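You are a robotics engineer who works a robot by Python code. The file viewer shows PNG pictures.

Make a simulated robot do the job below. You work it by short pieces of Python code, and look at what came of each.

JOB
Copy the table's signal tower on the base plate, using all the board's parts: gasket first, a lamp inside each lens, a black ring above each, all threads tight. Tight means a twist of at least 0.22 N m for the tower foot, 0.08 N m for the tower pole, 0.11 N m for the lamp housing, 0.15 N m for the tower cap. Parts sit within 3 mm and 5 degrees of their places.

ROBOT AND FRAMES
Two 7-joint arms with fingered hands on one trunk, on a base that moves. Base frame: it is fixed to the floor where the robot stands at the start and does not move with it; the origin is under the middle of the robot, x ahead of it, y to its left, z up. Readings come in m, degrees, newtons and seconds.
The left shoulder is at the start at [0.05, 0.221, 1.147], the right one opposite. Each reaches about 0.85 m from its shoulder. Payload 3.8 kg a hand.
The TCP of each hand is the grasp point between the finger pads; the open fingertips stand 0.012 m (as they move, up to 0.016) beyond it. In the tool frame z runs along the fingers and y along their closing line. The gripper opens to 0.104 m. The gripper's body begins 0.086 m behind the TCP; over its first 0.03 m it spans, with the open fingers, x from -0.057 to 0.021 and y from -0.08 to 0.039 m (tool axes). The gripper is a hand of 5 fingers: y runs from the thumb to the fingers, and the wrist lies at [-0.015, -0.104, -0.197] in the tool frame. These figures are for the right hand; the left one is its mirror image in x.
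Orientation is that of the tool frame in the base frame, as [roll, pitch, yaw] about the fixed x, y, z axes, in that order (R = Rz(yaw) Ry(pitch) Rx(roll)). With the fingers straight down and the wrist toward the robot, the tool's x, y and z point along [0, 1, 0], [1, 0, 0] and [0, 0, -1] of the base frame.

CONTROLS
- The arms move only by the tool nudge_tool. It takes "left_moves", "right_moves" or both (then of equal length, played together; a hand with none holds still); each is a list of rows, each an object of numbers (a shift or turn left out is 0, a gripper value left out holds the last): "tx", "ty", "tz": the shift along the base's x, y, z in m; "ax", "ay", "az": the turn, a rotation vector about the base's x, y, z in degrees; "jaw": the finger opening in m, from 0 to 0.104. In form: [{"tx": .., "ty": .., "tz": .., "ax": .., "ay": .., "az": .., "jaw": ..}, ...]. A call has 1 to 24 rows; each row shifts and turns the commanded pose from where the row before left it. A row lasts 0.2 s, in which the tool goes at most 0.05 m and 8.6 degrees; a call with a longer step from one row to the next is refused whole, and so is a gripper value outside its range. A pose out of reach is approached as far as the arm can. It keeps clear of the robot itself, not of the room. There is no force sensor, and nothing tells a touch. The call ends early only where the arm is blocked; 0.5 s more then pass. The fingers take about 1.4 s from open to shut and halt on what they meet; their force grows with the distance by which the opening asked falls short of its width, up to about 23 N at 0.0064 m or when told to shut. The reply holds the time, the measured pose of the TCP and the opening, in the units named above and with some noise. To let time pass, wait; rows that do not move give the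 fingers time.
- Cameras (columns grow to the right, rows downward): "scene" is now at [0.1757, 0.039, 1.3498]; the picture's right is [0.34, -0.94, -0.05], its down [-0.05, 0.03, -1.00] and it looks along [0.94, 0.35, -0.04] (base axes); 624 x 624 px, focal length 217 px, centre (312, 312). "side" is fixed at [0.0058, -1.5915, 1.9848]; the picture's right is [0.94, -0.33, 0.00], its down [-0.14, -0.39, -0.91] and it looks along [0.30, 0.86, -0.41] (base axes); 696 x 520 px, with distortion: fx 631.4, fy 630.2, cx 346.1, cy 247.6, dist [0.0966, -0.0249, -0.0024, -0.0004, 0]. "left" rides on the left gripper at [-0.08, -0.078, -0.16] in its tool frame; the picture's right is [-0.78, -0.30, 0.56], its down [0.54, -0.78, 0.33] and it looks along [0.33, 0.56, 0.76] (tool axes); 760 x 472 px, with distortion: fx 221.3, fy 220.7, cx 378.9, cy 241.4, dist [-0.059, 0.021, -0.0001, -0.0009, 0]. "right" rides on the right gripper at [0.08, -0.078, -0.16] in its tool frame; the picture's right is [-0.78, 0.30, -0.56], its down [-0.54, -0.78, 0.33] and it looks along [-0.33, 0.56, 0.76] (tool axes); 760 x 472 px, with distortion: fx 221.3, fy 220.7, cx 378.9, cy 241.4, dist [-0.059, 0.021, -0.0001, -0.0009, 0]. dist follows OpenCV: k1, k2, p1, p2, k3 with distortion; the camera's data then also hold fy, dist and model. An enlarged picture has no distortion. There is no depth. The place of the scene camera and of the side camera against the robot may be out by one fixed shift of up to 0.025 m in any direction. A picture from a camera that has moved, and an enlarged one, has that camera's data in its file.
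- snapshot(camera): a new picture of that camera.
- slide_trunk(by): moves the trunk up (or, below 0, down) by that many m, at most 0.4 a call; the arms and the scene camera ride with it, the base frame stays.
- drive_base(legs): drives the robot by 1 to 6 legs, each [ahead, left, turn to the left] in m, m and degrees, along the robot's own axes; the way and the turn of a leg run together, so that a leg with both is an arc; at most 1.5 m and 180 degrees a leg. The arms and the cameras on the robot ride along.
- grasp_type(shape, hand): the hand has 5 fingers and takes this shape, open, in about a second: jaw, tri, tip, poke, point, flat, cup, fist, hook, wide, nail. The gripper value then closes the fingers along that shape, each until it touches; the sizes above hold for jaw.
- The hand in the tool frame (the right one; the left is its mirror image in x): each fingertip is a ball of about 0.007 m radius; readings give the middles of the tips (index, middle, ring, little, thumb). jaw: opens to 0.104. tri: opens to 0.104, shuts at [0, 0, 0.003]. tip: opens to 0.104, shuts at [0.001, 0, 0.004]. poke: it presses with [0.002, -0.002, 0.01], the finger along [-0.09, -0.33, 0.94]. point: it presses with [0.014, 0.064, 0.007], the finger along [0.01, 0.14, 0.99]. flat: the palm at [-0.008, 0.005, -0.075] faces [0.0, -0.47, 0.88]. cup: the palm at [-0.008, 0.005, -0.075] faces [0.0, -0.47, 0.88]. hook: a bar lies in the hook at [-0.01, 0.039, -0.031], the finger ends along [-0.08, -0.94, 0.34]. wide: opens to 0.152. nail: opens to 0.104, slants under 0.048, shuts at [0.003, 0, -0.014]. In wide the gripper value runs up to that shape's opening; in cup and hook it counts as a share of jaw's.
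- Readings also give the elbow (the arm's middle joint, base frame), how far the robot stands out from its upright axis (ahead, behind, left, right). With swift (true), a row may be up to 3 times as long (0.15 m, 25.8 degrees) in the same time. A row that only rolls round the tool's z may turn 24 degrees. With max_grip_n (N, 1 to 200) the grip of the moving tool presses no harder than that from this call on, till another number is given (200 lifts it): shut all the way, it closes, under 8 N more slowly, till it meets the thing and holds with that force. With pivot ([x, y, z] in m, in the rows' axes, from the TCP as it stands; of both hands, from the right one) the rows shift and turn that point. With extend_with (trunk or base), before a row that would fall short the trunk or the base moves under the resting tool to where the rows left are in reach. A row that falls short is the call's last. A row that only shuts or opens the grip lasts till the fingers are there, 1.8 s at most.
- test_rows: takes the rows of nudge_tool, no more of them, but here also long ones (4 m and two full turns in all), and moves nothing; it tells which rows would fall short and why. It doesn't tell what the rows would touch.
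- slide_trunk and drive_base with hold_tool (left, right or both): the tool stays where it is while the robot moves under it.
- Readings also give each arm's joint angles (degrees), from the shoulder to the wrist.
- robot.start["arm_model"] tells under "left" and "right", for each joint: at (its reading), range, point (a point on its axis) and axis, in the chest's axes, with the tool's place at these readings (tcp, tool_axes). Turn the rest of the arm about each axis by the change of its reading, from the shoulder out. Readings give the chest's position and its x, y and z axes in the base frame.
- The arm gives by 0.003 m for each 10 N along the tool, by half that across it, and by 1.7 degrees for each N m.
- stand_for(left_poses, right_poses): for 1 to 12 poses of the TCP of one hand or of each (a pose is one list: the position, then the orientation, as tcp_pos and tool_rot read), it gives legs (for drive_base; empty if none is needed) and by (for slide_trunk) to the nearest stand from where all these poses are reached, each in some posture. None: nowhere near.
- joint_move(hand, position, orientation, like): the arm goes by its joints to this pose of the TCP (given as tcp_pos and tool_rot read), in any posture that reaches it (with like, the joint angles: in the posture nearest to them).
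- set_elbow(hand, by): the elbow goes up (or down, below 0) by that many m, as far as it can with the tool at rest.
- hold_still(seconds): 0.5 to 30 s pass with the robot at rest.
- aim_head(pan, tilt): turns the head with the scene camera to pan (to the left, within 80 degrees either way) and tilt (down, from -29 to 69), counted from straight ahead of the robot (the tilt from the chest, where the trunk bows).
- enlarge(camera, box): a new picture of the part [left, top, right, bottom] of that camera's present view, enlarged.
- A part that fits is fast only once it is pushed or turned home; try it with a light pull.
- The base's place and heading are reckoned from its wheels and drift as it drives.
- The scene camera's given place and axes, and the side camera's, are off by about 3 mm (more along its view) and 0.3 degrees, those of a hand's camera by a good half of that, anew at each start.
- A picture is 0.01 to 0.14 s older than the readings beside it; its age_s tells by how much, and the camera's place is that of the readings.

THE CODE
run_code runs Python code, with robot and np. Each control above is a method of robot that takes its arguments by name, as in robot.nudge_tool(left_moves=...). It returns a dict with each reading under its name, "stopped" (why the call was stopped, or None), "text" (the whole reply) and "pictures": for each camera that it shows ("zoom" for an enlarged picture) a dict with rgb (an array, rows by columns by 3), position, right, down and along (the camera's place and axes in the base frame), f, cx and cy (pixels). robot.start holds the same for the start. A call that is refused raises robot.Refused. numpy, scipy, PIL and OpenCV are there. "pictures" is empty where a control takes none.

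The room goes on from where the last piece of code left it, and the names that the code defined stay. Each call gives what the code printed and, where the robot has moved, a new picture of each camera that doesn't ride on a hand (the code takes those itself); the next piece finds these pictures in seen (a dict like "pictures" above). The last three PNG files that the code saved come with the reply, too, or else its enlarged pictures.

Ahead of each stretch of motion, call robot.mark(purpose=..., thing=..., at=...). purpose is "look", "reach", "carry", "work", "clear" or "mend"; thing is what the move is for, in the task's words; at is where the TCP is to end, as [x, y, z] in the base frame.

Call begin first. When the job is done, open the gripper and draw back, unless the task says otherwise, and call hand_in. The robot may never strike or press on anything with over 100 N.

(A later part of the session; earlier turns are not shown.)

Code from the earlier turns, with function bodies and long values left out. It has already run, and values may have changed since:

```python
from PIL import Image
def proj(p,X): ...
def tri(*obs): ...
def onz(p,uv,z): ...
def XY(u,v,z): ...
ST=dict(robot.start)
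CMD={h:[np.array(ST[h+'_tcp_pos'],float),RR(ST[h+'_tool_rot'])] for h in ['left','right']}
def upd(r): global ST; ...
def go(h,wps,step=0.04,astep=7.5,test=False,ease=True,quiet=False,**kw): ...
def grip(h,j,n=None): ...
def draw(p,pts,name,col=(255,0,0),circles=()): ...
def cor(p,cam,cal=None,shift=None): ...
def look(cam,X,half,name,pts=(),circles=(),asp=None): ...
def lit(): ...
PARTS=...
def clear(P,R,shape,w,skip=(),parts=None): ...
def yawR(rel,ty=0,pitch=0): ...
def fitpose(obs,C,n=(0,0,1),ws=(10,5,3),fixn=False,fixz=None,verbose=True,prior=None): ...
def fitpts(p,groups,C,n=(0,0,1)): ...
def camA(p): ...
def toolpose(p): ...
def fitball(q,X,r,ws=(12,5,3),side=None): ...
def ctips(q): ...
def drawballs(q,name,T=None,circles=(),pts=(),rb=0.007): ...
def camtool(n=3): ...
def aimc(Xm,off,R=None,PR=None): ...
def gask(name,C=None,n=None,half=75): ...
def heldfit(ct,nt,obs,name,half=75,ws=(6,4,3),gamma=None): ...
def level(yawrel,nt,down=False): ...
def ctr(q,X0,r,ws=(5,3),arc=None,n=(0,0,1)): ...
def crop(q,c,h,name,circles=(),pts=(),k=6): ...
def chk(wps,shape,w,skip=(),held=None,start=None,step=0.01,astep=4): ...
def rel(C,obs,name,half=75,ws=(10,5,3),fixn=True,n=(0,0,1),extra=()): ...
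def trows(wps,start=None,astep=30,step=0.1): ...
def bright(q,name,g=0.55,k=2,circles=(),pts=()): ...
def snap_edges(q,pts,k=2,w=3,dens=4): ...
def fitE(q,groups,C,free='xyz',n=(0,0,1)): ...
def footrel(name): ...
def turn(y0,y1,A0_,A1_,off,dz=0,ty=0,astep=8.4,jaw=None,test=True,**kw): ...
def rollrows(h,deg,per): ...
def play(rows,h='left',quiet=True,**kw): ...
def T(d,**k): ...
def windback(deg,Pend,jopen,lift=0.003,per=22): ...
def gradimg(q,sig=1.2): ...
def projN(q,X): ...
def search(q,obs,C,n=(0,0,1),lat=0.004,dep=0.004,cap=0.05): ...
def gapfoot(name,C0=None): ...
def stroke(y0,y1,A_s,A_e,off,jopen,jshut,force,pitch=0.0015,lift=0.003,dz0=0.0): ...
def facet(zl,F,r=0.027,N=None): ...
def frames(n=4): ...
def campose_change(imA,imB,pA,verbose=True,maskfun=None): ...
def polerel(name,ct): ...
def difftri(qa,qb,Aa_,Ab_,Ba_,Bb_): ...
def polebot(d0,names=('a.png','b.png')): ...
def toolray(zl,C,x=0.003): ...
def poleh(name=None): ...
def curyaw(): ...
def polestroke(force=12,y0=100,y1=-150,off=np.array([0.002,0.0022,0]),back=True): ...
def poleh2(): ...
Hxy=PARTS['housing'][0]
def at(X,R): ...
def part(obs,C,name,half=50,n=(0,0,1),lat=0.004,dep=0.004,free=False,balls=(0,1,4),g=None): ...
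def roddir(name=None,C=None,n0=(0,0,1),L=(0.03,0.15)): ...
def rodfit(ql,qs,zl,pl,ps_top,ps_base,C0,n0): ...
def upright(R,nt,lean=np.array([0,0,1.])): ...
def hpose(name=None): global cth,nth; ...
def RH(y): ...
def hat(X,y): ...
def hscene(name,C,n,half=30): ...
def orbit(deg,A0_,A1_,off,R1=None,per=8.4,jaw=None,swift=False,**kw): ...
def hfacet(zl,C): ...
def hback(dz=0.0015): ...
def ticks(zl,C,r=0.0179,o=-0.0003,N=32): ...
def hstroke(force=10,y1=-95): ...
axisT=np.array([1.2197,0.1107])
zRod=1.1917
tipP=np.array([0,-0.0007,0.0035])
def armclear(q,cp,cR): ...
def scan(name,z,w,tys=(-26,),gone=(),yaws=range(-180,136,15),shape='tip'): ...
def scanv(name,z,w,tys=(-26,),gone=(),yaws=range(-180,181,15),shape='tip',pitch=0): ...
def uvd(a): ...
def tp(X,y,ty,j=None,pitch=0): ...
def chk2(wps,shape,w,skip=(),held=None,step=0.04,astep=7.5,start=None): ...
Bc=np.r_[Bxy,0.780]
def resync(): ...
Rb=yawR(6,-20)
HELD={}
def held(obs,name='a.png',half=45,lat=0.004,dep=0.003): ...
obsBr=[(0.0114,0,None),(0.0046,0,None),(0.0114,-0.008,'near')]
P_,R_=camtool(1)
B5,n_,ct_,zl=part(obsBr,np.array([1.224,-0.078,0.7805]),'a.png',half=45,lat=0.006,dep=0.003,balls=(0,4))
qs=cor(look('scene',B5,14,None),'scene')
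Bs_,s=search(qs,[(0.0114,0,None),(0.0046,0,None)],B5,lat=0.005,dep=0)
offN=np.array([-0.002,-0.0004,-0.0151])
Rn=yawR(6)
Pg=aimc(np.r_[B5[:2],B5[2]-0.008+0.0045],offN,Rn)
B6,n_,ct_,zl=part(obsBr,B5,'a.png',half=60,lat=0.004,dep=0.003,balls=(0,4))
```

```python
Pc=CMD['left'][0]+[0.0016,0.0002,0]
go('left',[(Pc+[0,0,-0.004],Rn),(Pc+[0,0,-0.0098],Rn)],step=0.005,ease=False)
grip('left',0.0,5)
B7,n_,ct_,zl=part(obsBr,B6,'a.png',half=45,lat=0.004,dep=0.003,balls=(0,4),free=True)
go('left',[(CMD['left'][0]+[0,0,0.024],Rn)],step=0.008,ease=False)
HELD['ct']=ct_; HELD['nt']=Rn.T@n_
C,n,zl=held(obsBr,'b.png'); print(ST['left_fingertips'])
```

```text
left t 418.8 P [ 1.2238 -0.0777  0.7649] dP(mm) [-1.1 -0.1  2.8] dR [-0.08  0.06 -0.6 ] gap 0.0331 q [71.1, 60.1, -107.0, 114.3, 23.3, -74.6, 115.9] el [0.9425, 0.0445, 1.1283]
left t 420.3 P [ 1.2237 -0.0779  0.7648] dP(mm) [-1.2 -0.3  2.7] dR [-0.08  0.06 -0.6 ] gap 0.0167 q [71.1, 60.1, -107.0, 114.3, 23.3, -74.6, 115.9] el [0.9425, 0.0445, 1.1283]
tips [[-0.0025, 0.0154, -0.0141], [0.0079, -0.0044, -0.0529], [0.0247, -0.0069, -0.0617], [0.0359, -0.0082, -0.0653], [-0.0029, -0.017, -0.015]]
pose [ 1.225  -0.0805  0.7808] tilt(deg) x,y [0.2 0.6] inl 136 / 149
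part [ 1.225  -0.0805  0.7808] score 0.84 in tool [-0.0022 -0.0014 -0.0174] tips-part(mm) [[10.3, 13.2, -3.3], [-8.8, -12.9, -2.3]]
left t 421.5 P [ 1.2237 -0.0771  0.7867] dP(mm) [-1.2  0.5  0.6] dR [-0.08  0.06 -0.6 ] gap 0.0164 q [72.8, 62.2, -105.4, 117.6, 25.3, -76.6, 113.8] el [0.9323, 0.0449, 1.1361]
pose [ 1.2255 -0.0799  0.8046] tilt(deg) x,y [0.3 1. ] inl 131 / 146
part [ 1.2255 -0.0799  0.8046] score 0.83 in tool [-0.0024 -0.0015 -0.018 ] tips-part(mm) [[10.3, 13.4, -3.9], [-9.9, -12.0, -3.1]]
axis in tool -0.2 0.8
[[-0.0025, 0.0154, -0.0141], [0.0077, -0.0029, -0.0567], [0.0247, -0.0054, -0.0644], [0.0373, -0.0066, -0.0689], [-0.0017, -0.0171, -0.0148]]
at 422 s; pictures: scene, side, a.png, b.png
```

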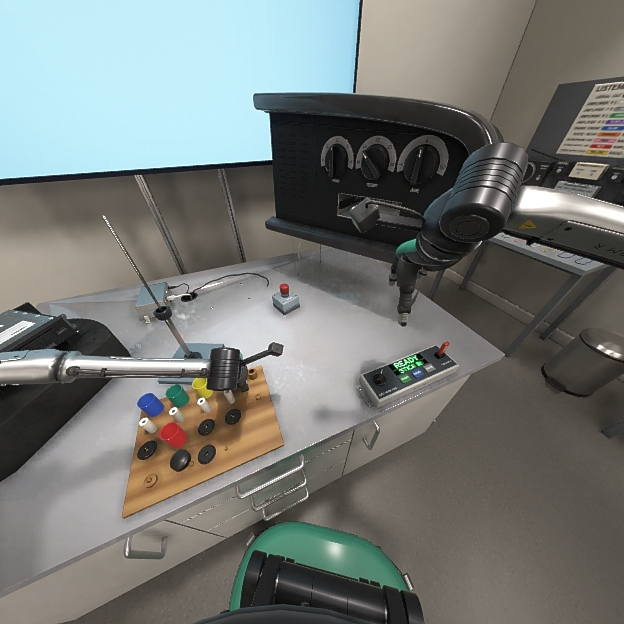

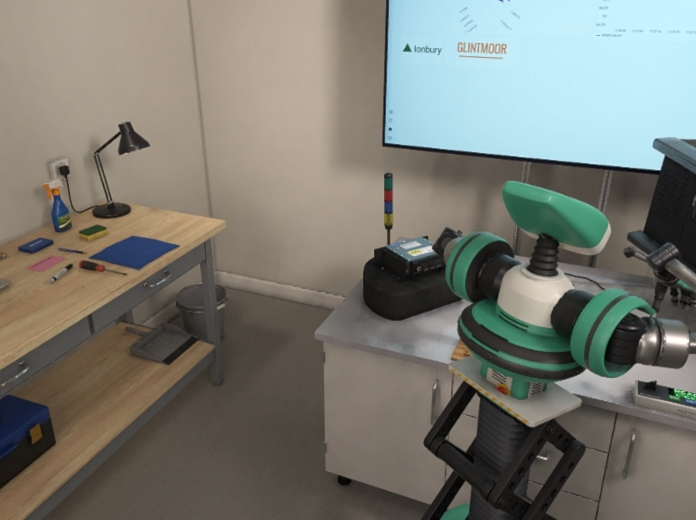

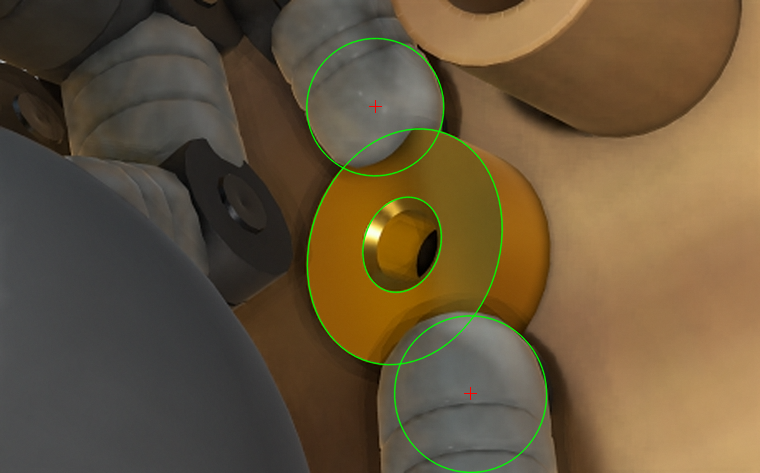

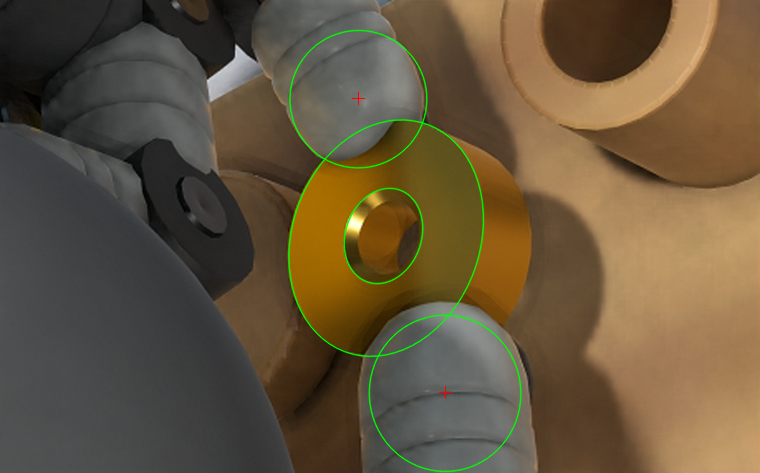

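```python
Pk=np.r_[Hxy,0.780]
zl=cor(look('left',Pk,25,None),'left'); qs=cor(look('scene',Pk,12,None),'scene'); Image.fromarray(zl['rgb']).save('a.png'); draw(qs,[Pk],'b.png',circles=[(Pk,0.005),(Pk-[0,0,0.008],0.006)])
scanv('hpeg',0.784,0.034,tys=(-25,),yaws=range(-180,106,15))
```

```text
-25 -180 [(16.0, 'holder', 9), (39.6, 'ring4', 0)] ik 0.0 arm 0.131
-25 -165 [(14.1, 'holder', 9), (42.6, 'L4', 7)] ik 0.0 arm 0.111
-25 -150 [(16.1, 'holder', 9), (36.6, 'L4', 7)] ik 0.0 arm 0.088
-25 -135 [(21.4, 'holder', 9), (29.0, 'L4', 9)] ik 0.0 arm 0.066
-25 -120 [(16.3, 'holder', 15), (21.7, 'L4', 9)] ik 0.0 arm 0.048
-25 -105 [(6.7, 'holder', 15), (16.5, 'L4', 9)] ik 0.0 arm 0.039
-25 -90 [(4.4, 'holder', 15), (13.3, 'L4', 10)] ik 0.0 arm 0.041
-25 -75 [(-0.4, 'holder', 16), (12.2, 'L4', 11)] ik 0.0 arm 0.06
-25 -60 [(-0.3, 'holder', 16), (14.1, 'ring4', 9)] ik 0.0 arm 0.092
-25 -45 [(7.6, 'holder', 14), (12.9, 'L4', 15)] ik 0.0 arm 0.129
-25 -30 [(-0.3, 'L4', 15), (16.3, 'ring4', 9)] ik 0.0 arm 0.166
-25 -15 [(-4.6, 'L4', 15), (13.8, 'holder', 2)] ik 0.0 arm 0.202
-25 0 [(-8.1, 'L4', 16), (15.2, 'holder', 2)] ik 0.0 arm 0.232
-25 15 [(-4.1, 'L4', 16), (13.9, 'ring4', 15)] ik 0.0 arm 0.254
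-25 30 [(7.8, 'L4', 14), (9.8, 'ring4', 16)] ik 0.0 arm 0.268
-25 45 [(9.4, 'ring4', 16), (10.1, 'L4', 4)] ik 0.0 arm 0.277
-25 60 [(9.4, 'ring4', 16), (11.2, 'L4', 4)] ik 0.0 arm 0.299
-25 75 [(12.9, 'ring4', 14), (17.1, 'L4', 2)] ik 0.0 arm 0.322
-25 90 [(13.4, 'ring4', 2), (22.9, 'L4', 2)] ik 0.0 arm 0.323
-25 105 [(12.1, 'ring4', 2), (30.9, 'L4', 2)] ik 0.019 arm 0.313
at 422 s; pictures: a.png, b.png
```

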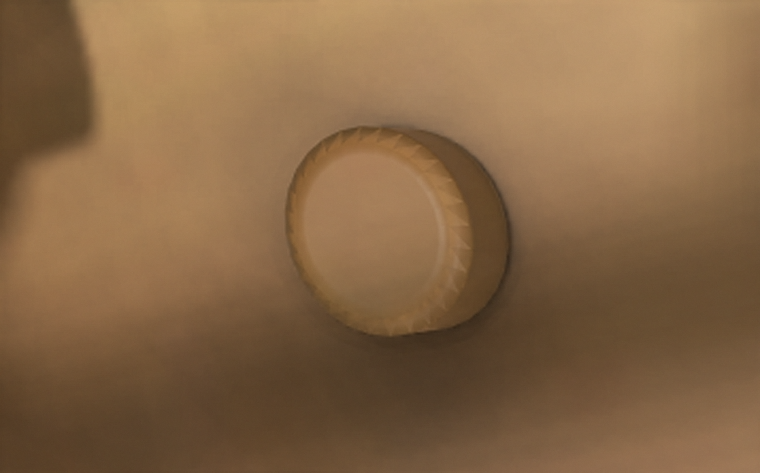

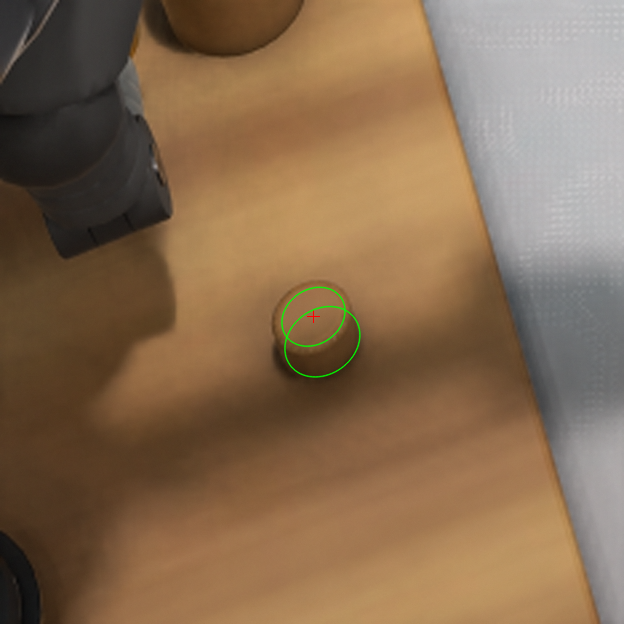

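```python
obsK=[(0.005,0,None),(0.0063,-0.0012,None)]
Kl,s=search(zl,obsK,Pk,dep=0.0); Ks,s2=search(qs,obsK,Pk,dep=0.0); print(Kl,Ks,s,s2)
Bs_,s=search(cor(look('scene',np.r_[PARTS['holder'][0],0.797],14,None),'scene'),[(0.0075,0,None)],np.r_[PARTS['holder'][0],0.797],dep=0); print(Bs_,s)
print(tri((zl,proj(zl,Kl)),(qs,proj(qs,Ks))))
Rk=yawR(-45); ct=HELD['ct']
Pk1=aimc(np.r_[Kl[:2]+[0.008,0.008],0.781+0.008+0.022],ct,Rk)
go('left',[(CMD['left'][0]+[-0.002,-0.005,0.012],yawR(3)),(Pk1,Rk)],step=0.02)
C,n,zl=held(obsBr,'b.png',half=55); zs=look('scene',Pk+[0,0,0.015],22,'c.png')
```

```text
[ 1.2068 -0.1373  0.7802] [ 1.2067 -0.1374  0.7803] 0.6777401439955414 0.817440486352438
[ 1.2537 -0.0863  0.7962] 0.9999224331774935
(array([ 1.2068, -0.1373,  0.78  ]), [0.0, 0.0])
left t 423.8 P [ 1.215  -0.1282  0.7932] dP(mm) [-1.7 -0.9  0.6] dR [ 0.09  0.2  -0.3 ] gap 0.0164 q [77.7, 72.3, -112.2, 123.3, 21.3, -42.4, 72.5] el [0.8872, 0.0601, 1.1574]
pose [ 1.2139 -0.1302  0.8099] tilt(deg) x,y [0.7 0.4] inl 131 / 154
part [ 1.2139 -0.1302  0.8099] score 0.85 in tool [-0.0023 -0.0015 -0.0179] tips-part(mm) [[16.9, 0.5, -3.8], [-15.6, -0.0, -3.1]]
axis in tool -0.3 0.6
at 424 s; pictures: scene, side, b.png, c.png
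```

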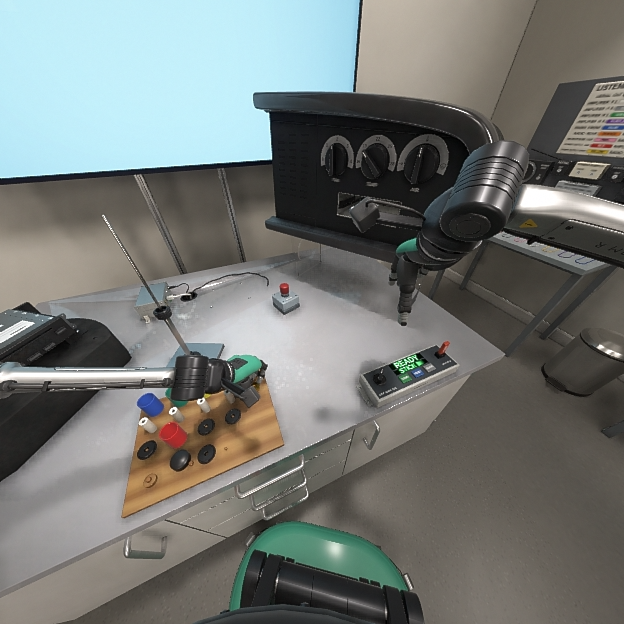

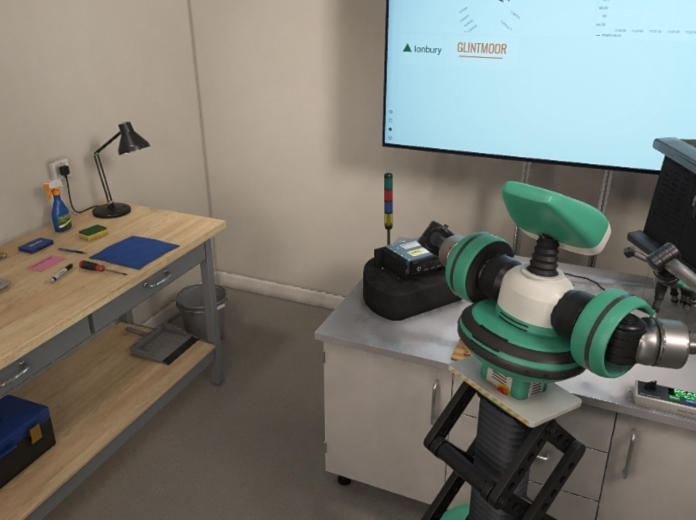

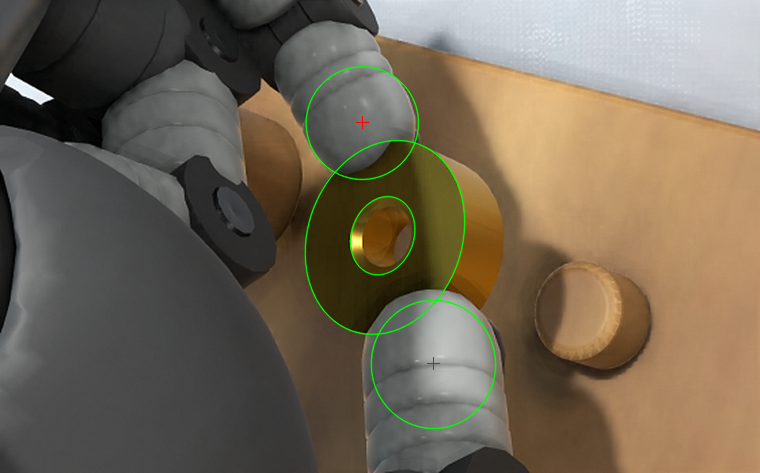

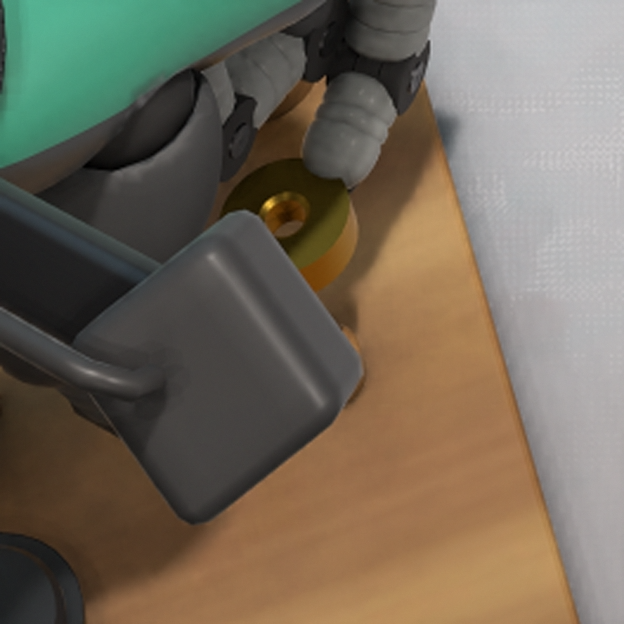

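```python
K2,s=search(zl,[(0.0048,0,None),(0.0063,-0.0012,None),(0.0063,-0.008,'near')],Kl,lat=0.004,dep=0.0); print(K2,s)
K2=onz(zl,proj(zl,K2),0.7803); print(K2,(K2-C)*1000)
crop(zl,proj(zl,K2),90,'a.png',circles=[(K2,0.0048),(K2-[0,0,0.0012],0.0063),(K2-[0,0,0.008],0.0063)],k=4)
d=K2-C+[0,0,0.008]
Pc=CMD['left'][0]+d
go('left',[(Pc+[0,0,0.008],Rk),(Pc+[0,0,0.0008],Rk)],step=0.008)
C,n,zl=held(obsBr,'b.png',half=45); print((K2-C)*1000)
```

```text
[ 1.2065 -0.1373  0.7801] 0.8356662928429849
[ 1.2065 -0.1374  0.7803] [ -7.4856  -7.2588 -29.5579]
left t 425.0 P [ 1.2084 -0.136   0.7722] dP(mm) [-0.8 -1.5  0.4] dR [-0.   0.  -0.2] gap 0.0167 q [75.8, 70.2, -114.3, 122.0, 15.6, -42.1, 77.8] el [0.8991, 0.0603, 1.1515]
pose [ 1.2071 -0.1393  0.791 ] tilt(deg) x,y [0.3 0.2] inl 126 / 143
part [ 1.2071 -0.1393  0.791 ] score 0.85 in tool [-0.0019 -0.0017 -0.0182] tips-part(mm) [[17.1, 0.2, -4.1], [-15.4, -0.4, -3.3]]
axis in tool -0.0 0.3
[ -0.688    1.8636 -10.7152]
at 425 s; pictures: scene, side, a.png, b.png
```

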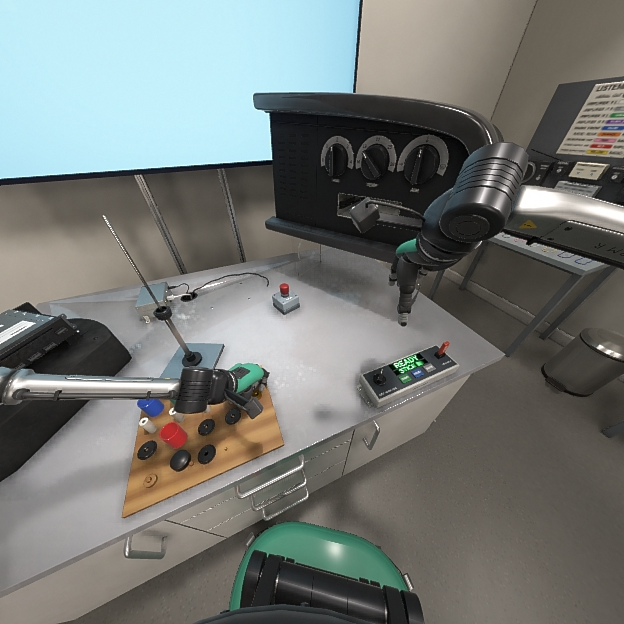

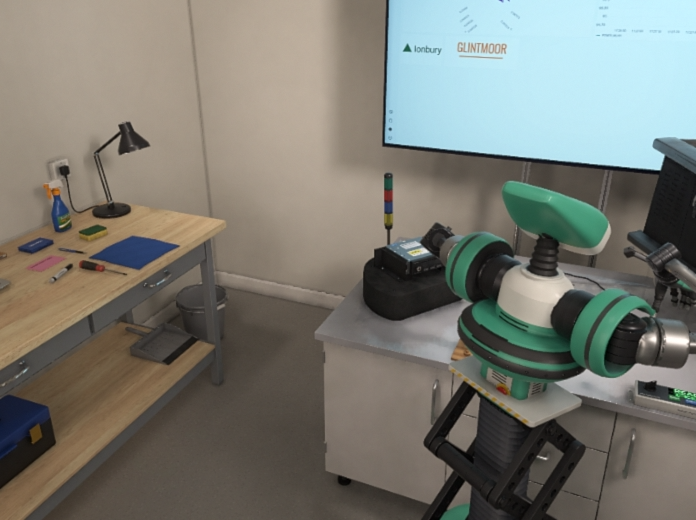

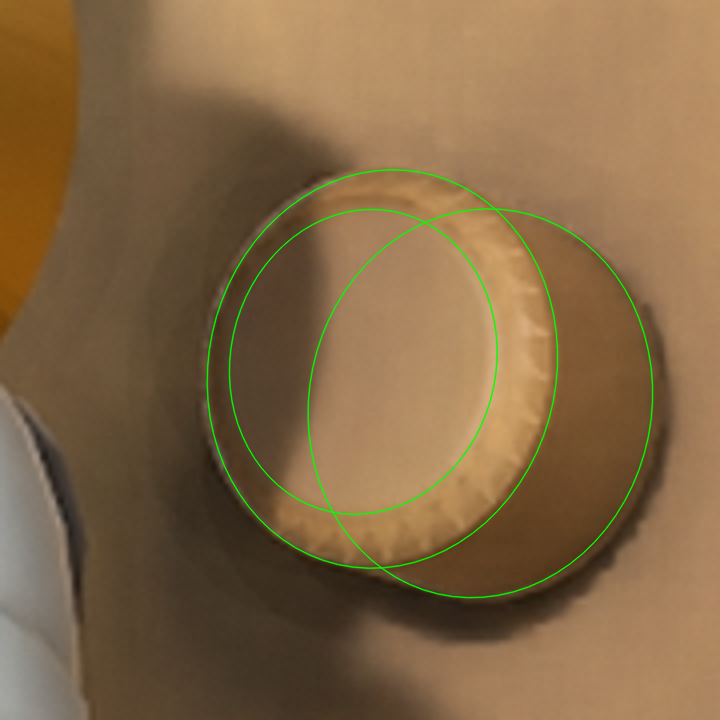

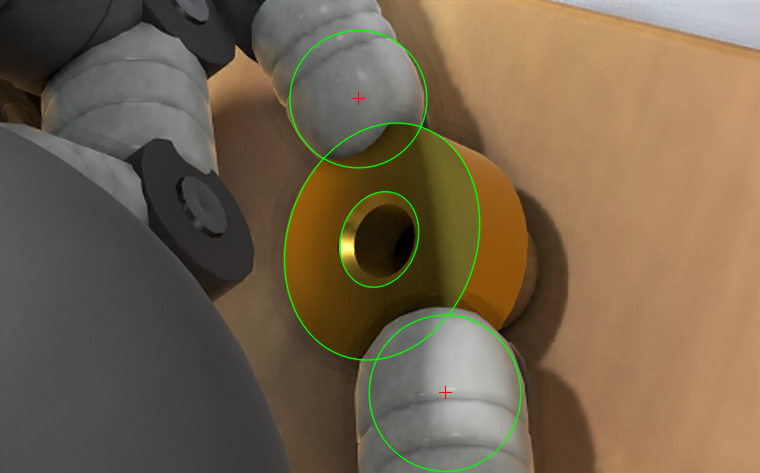

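```python
Eb=snap_edges(zl,[(527,230),(534,250),(537,275),(531,302),(517,320),(506,328)],k=1,w=3)
Kb=fitE(zl,[(0.0063,-0.008,Eb)],K2,free='xy'); print((Kb-C)*1000)
crop(zl,(470,270),130,'a.png',circles=[(Kb-[0,0,0.008],0.0063),(K2-[0,0,0.008],0.0063),(C-0.008*n,0.0114,n)],k=3)
```

```text
fitE [ 1.2073 -0.1397  0.7803] rms 0.37 sd(mm) [0.02 0.02]
[  0.1392  -0.4412 -10.7152]
at 425 s; pictures: a.png
```

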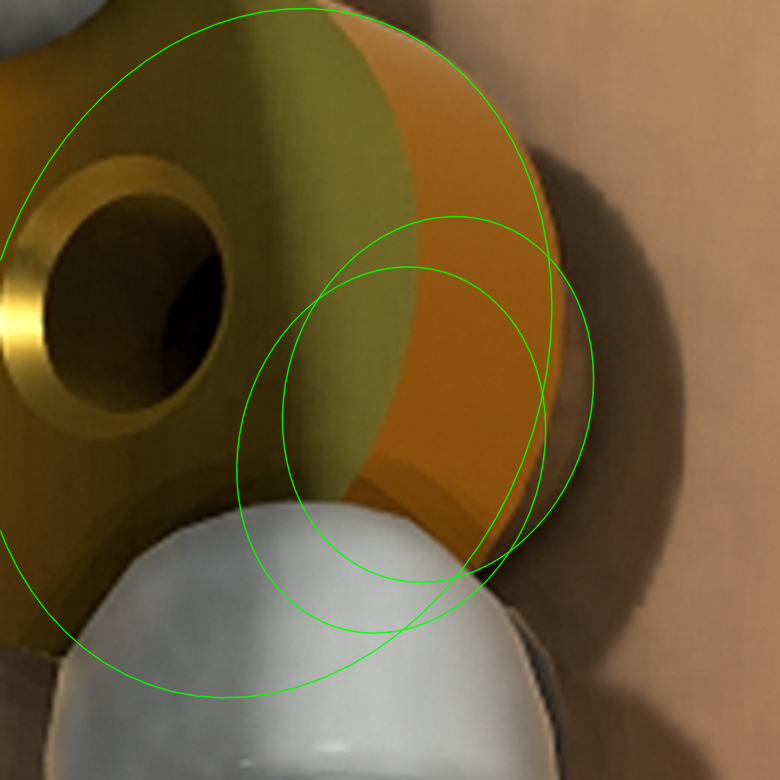

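```python
go('left',[(CMD['left'][0]+[-0.0003,-0.0007,-0.002],Rk)],quiet=False)
C,n,zl=held(obsBr,'b.png',half=45)
K3,s=search(zl,[(0.0063,-0.008,'near')],C-[0,0,0.008],lat=0.002,dep=0); print((K3-C)*1000,s)
crop(zl,(470,270),130,'a.png',circles=[(C-[0,0,0.016],0.0063),(C-0.008*n,0.0114,n)],k=3)
```

```text
left t 425.5 P [ 1.2068 -0.1365  0.7716] dP(mm) [-2.1 -1.3  1.8] dR [ 0.1 -0.1 -0.2] gap 0.0171 q [75.7, 70.0, -114.2, 121.8, 15.5, -42.0, 77.9] el [0.8971, 0.0577, 1.1517]
pose [ 1.207  -0.1399  0.7903] tilt(deg) x,y [0.2 0.3] inl 123 / 144
part [ 1.207  -0.1399  0.7903] score 0.85 in tool [-0.0019 -0.0018 -0.0186] tips-part(mm) [[17.2, 0.1, -4.5], [-15.3, -0.5, -3.9]]
axis in tool -0.0 0.2
[ 0.0237 -1.4805 -8.7876] 0.7258654884834506
at 425 s; pictures: scene, side, b.png, a.png
```

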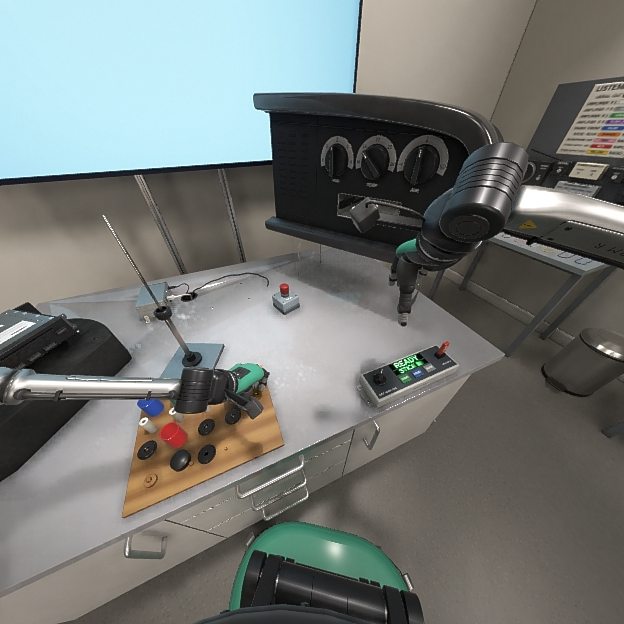

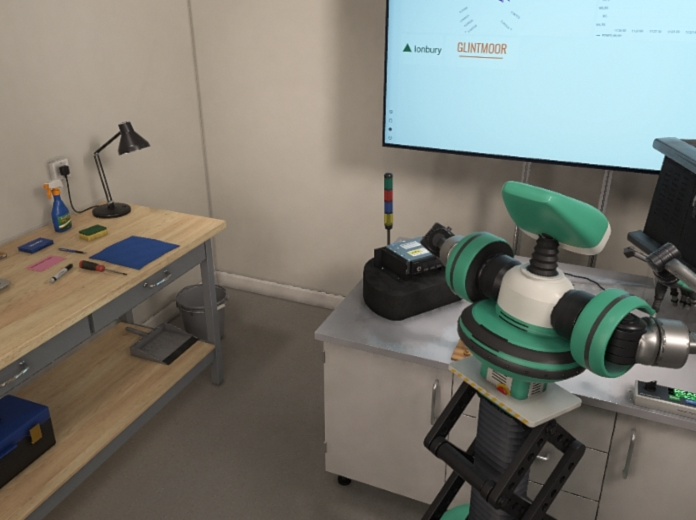

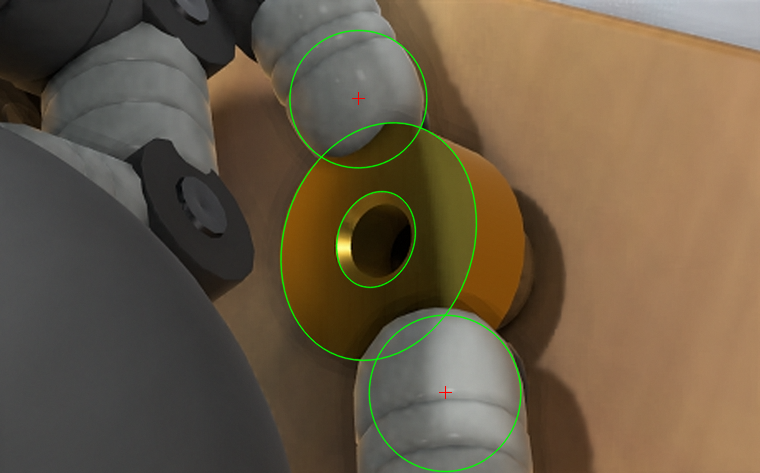

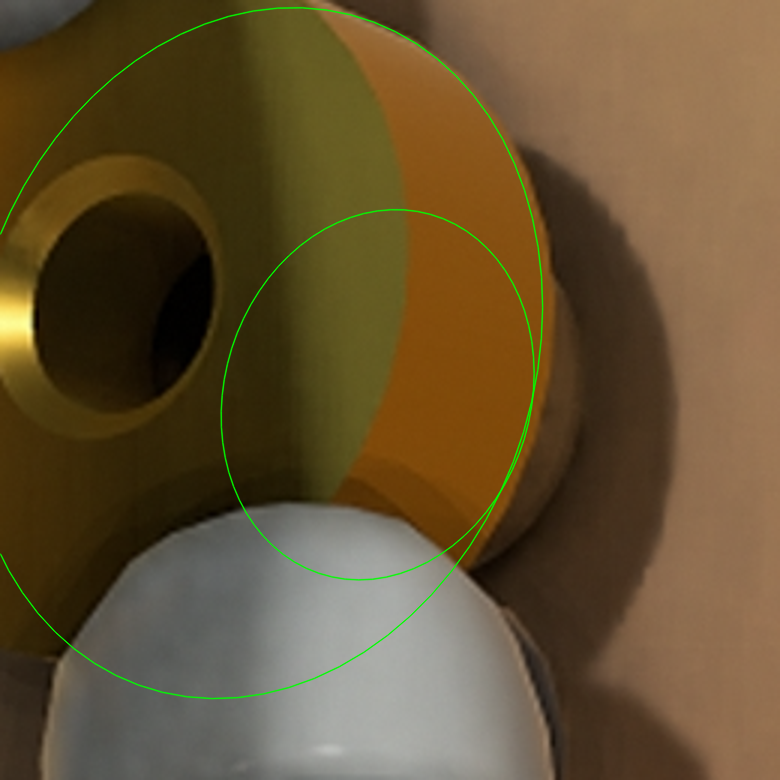

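```python
go('left',[(CMD['left'][0]+[-0.0003,-0.0009,0.0011],Rk)],quiet=True)
grip('left',0.036)
C,n,zl=held(obsBr,'a.png',half=45); Bk=C.copy(); PARTS['brass']=(C[:2].copy(),0.0115,0.78,0.789)
```

```text
left t 427.7 P [ 1.2068 -0.1369  0.7708] dP(mm) [-1.8 -0.8 -0.1] dR [ 0.1  0.1 -0.3] gap 0.0353 q [75.4, 69.9, -114.2, 121.9, 15.1, -42.2, 78.2] el [0.8961, 0.057, 1.1478]
tips [[-0.0018, 0.0259, -0.015], [0.0079, -0.0042, -0.0479], [0.0247, -0.0062, -0.0575], [0.0371, -0.0085, -0.062], [-0.002, -0.0258, -0.0151]]
pose [ 1.2046 -0.1395  0.7906] tilt(deg) x,y [0.5 0.3] inl 142 / 161
part [ 1.2046 -0.1395  0.7906] score 0.96 in tool [-0.0021 -0.0019 -0.0207] tips-part(mm) [[27.7, 1.5, -5.8], [-23.9, -0.9, -5.6]]
axis in tool -0.2 0.4
at 428 s; pictures: scene, side, a.png
```

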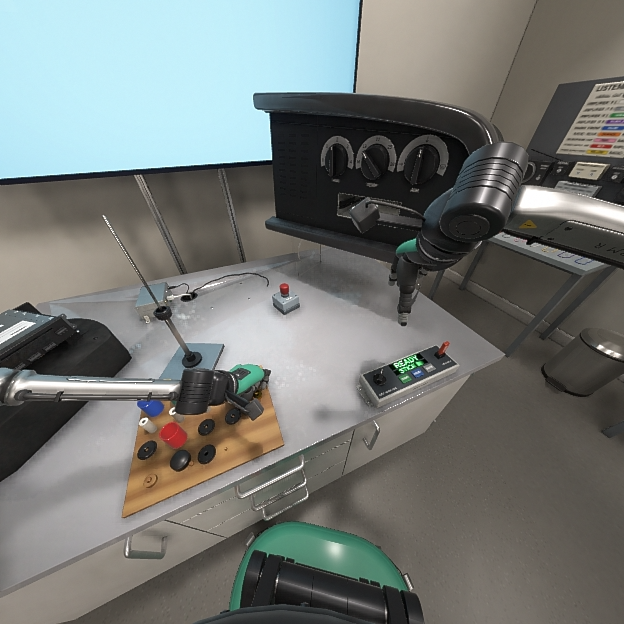

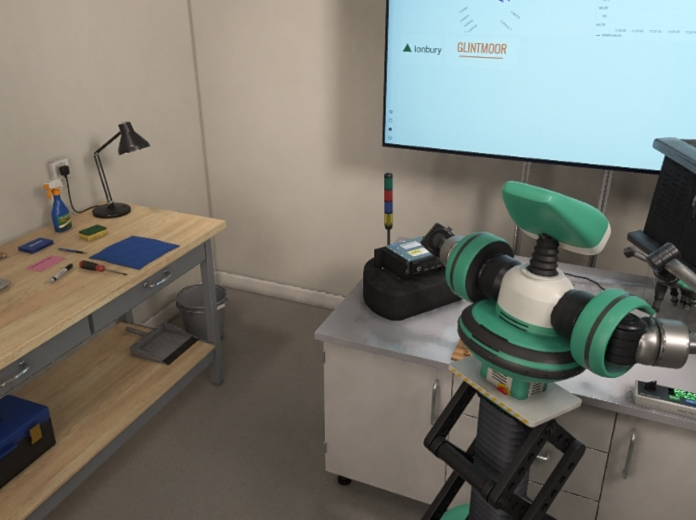

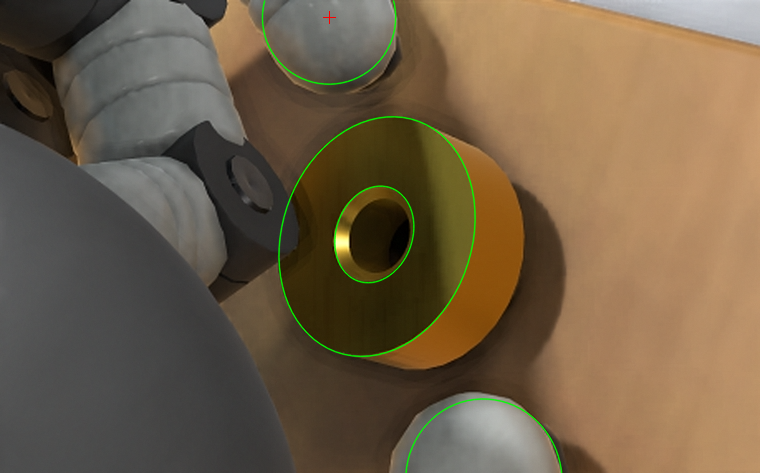

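```python
Rb=yawR(-45,-24); P0=CMD['left'][0].copy()
Pg=aimc(Bk-[0,0,0.0048],tipP,Rb); print(Pg)
print(clear(Pg+[0,0,0.03],Rb,'tip',0.104),clear(Pg,Rb,'tip',0.036,skip=('brass','hpeg')))
go('left',[(P0+[0,0,0.02],Rk),(Pg+[0,0,0.03],Rb)],step=0.015)
upd(robot.grasp_type(shape='tip',hand='left'))
go('left',[(Pg+[0,0,0.022],Rb,0.037),(Pg+[0,0,0.012],Rb,0.037)],step=0.004,ease=False)
B8,n_,ct_,zl=part(obsBr,Bk,'a.png',half=55,lat=0.005,dep=0.003,balls=(0,4)); zs=look('scene',Bk+[0,0,0.015],35,'c.png')
```

```text
[ 1.2075 -0.1368  0.79  ]
[(23.1, 'ring4', 7), (27.5, 'L4', 15), (35.1, 'holder', 14)] [(7.3, 'board', 7), (9.8, 'holder', 14), (13.1, 'L4', 15)]
left t 429.4 P [ 1.206  -0.1375  0.8209] dP(mm) [-1.5 -0.7  0.9] dR [ 0.3   0.01 -0.3 ] gap 0.0353 q [84.0, 81.2, -117.3, 119.5, 55.7, -15.9, 50.6] el [0.8489, 0.0642, 1.1733]
left t 431.9 P [ 1.2062 -0.1376  0.8024] dP(mm) [-1.3 -0.8  0.4] dR [ 0.3   0.01 -0.3 ] gap 0.0382 q [80.6, 79.2, -116.4, 117.1, 50.8, -13.8, 54.8] el [0.8571, 0.0647, 1.1701]
part [ 1.2066 -0.1381  0.7917] score 1.0 in tool [ 0.0047 -0.0011  0.0102] tips-part(mm) [[23.8, -0.7, 7.2], [-25.9, -2.0, 8.8]]
at 432 s; pictures: scene, side, a.png, c.png
```

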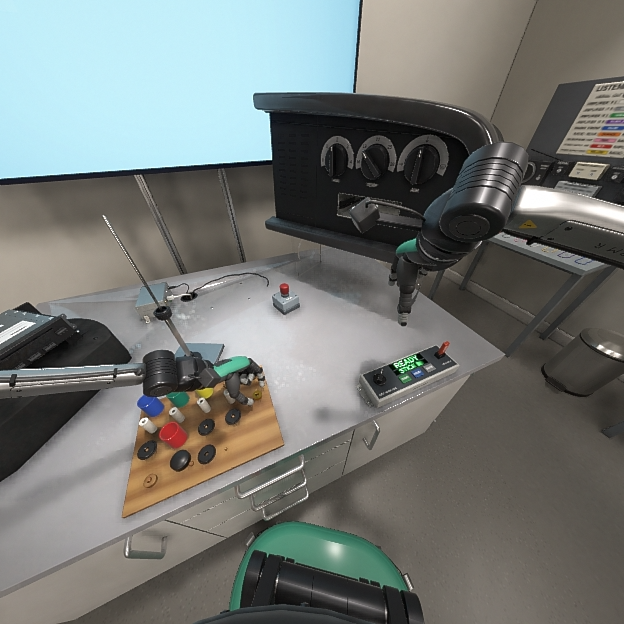

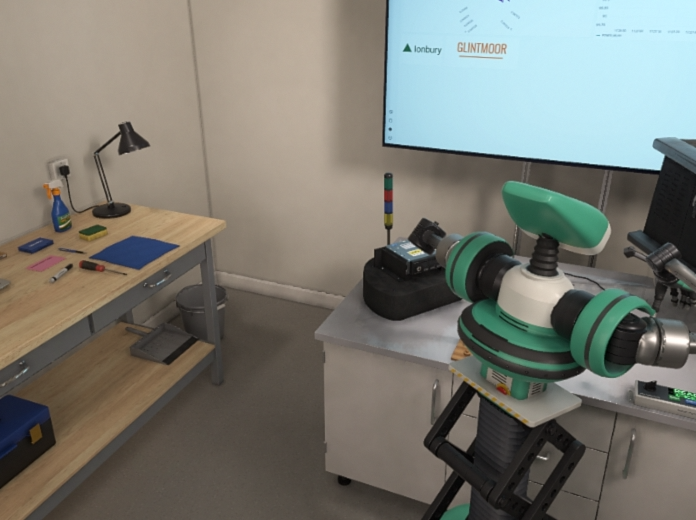

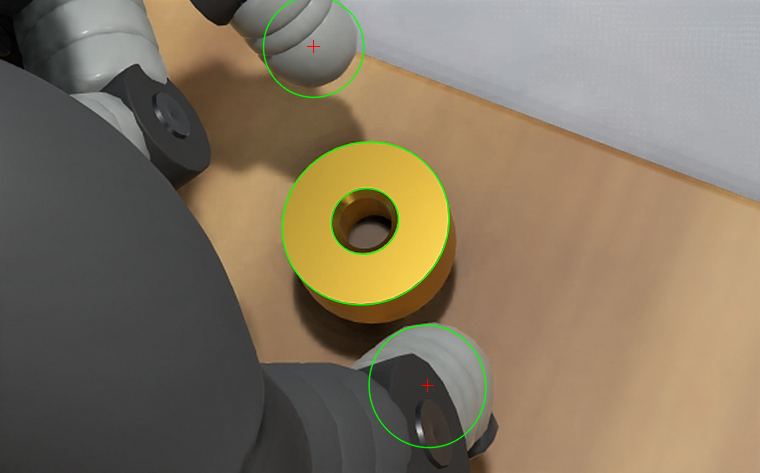

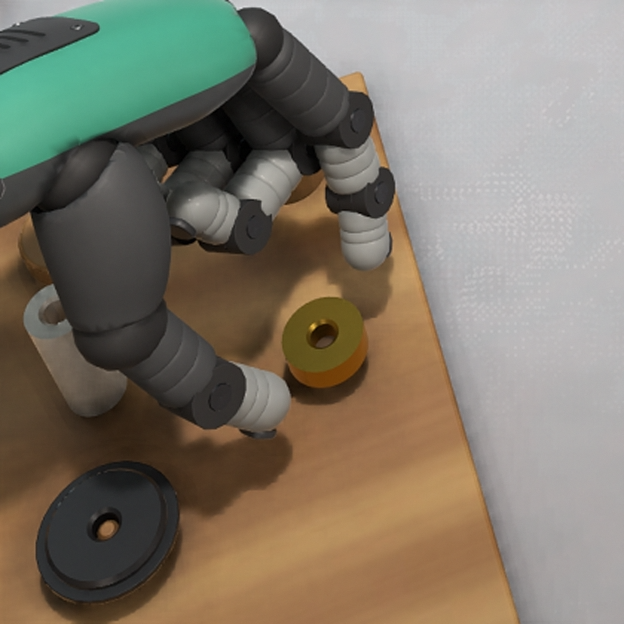

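```python
def pinchfix(C,zl,depth):
    """shift that puts the middle of the two tips on the part's axis, depth under C"""
    P_,R_=toolpose(zl); return C-[0,0,depth]-(P_+R_@tipP)
d=pinchfix(B8,zl,0.005); print(d*1000)
go('left',[(CMD['left'][0]+d*[1,1,0.5],Rb,0.032),(CMD['left'][0]+d,Rb,0.032)],step=0.005,ease=False)
B9,n_,ct_,zl=part(obsBr,B8,'a.png',half=45,lat=0.004,dep=0.003,balls=(0,4)); print(pinchfix(B9,zl,0.005)*1000)
```

```text
[ -0.441    1.5838 -13.0698]
left t 433.1 P [ 1.2045 -0.135   0.7896] dP(mm) [-2.6  0.3  0.6] dR [ 0.3   0.01 -0.3 ] gap 0.029 q [78.1, 78.0, -115.7, 115.2, 48.0, -12.1, 56.9] el [0.8606, 0.0635, 1.1645]
part [ 1.205  -0.1389  0.7918] score 1.0 in tool [-0.0026 -0.0008 -0.0002] tips-part(mm) [[23.4, 1.8, -5.3], [-23.5, 0.4, -4.6]]
[-0.0592 -0.8697 -0.5602]
at 433 s; pictures: scene, side, a.png
```

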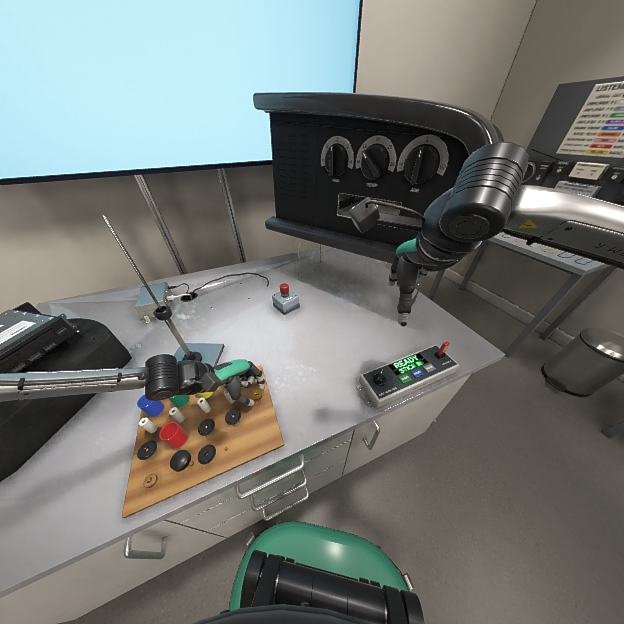

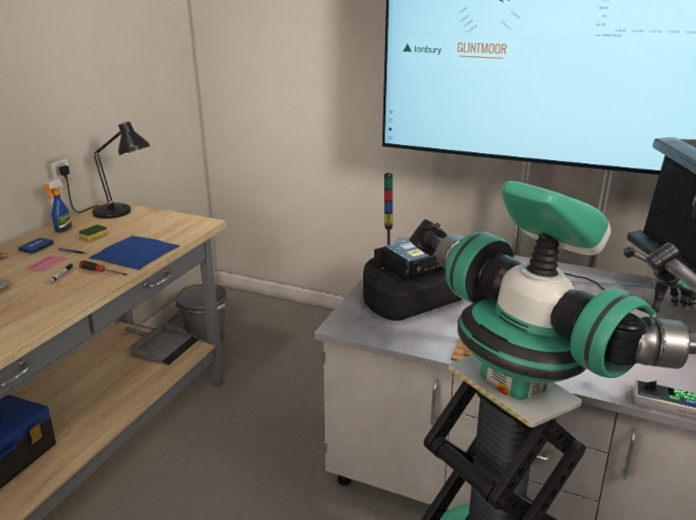

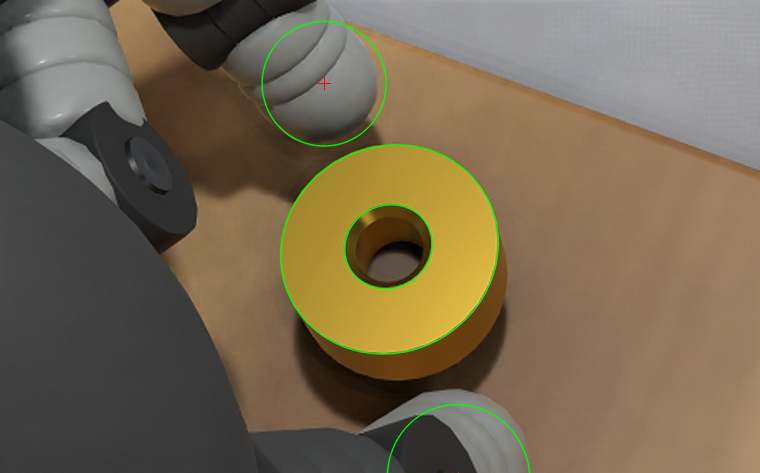

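```python
go('left',[(CMD['left'][0]+[0,-0.0008,0],Rb,0.028)],quiet=True,max_grip_n=6)
grip('left',0.012,6)
HELD['ct']=ct_; HELD['nt']=Rb.T@[0,0,1.]
C,n,zl=held(obsBr,'a.png')
PARTS.pop('brass'); robot.mark(purpose='carry',thing='brass disc',at=[1.2197,0.1107,0.99])
go('left',[(CMD['left'][0]+[0,0,0.02],Rb)],step=0.008,ease=False)
C,n,zl=held(obsBr,'b.png')
```

```text
left t 434.7 P [ 1.2064 -0.136   0.79  ] dP(mm) [-0.7  0.1  1. ] dR [ 0.3   0.01 -0.3 ] gap 0.0185 q [77.8, 77.9, -115.4, 115.1, 47.5, -12.3, 57.4] el [0.8607, 0.0643, 1.1629]
tips [[0.0006, 0.0157, 0.004], [0.0079, -0.0023, -0.0513], [0.0244, -0.0083, -0.0609], [0.0353, -0.0071, -0.0661], [-0.0004, -0.0149, 0.0033]]
pose [ 1.2064 -0.1394  0.7928] tilt(deg) x,y [2.2 0.2] inl 153 / 157
part [ 1.2064 -0.1394  0.7928] score 0.88 in tool [-0.0024  0.     -0.0017] tips-part(mm) [[15.7, 1.1, -6.4], [-14.9, -0.8, -5.3]]
axis in tool 23.8 2.2
left t 435.7 P [ 1.2038 -0.1383  0.808 ] dP(mm) [-3.3 -2.2 -1. ] dR [ 0.4   0.02 -0.3 ] gap 0.0173 q [81.2, 80.2, -116.2, 118.2, 52.6, -14.6, 53.0] el [0.8533, 0.0629, 1.169]
pose [ 1.2041 -0.14    0.811 ] tilt(deg) x,y [ 2.8 -0.2] inl 149 / 159
part [ 1.2041 -0.14    0.811 ] score 0.88 in tool [-0.0022 -0.0002 -0.0014] tips-part(mm) [[15.9, 1.1, -6.1], [-15.8, -0.6, -4.7]]
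axis in tool 24.1 2.8
at 436 s; pictures: scene, side, a.png, b.png
```

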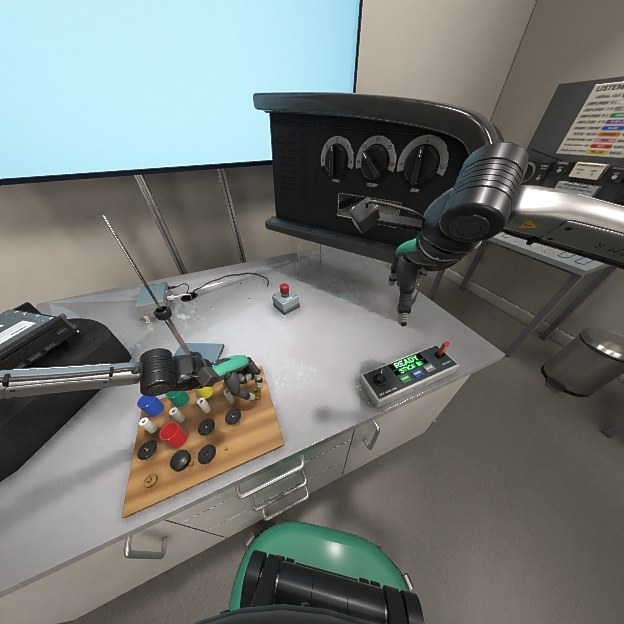

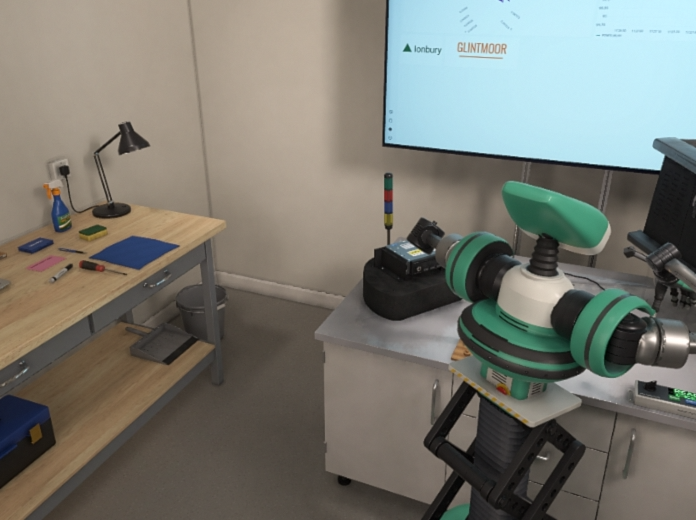

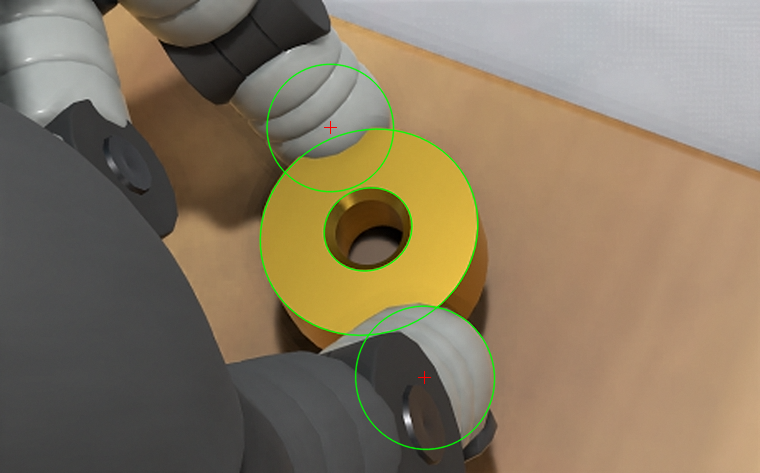

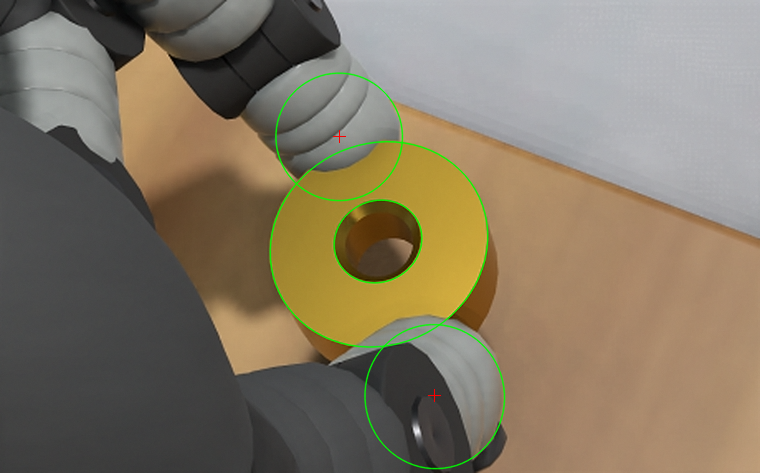

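```python
zl=cor(look('left',C,80,None),'left'); sx=uvd(45); sy=uvd(-45)
pts=[C+a*sx+b*sy-[0,0,h] for a,b,h in ((0.018,0,0.022),(0.018,0.008,0.022),(-0.018,0,0.022),(0.018,0.008,0.06),(0,0,0.22))]; print(proj(zl,np.array(pts)).round())
draw(zl,pts,'a.png')
Tr=np.r_[axisT,zRod]
def lev(y): return upright(yawR(y,-24),HELD['nt'])
def hp(X,y): R=lev(y); return (np.array(X)-R@HELD['ct'],R)
wp=[hp(C+[0,0,0.05],-45),hp(XY(0.78,-0.93,1.17),-45),hp(Tr-0.05*sx+[0,0,0.03],-45),hp(Tr-0.018*sx-0.008*sy+[0,0,0.024],-45)]
print(chk2(wp,'tip',0.017,held=[(HELD['ct']+[0.003,0,0.007],0.0115)]))
print(trows(wp+[hp(Tr+[0,0,0.01],-45),hp(Tr-[0,0,0.1],-45),hp(Tr-[0,0,0.2],-45)])[:300])
```

```text
[[313. 307.]
 [302. 271.]
 [480. 242.]
 [340. 326.]
 [484. 460.]]
[(17.2, 'held-trod', -1, 0.89), (18.7, 'trod', 0, 0.89), (19.2, 'L4', 15, 0.0), (20.2, 'hpeg', 7, 0.0), (23.5, 'held-hpeg', -1, 0.0)]
every row is in reach
left fingertips at the last pose, as now bent (base frame): [[1.234, 0.111, 0.987], [1.212, 0.142, 1.039], [1.209, 0.161, 1.038], [1.208, 0.174, 1.039], [1.202, 0.11, 0.986]]
at 436 s; pictures: scene, side, a.png
```

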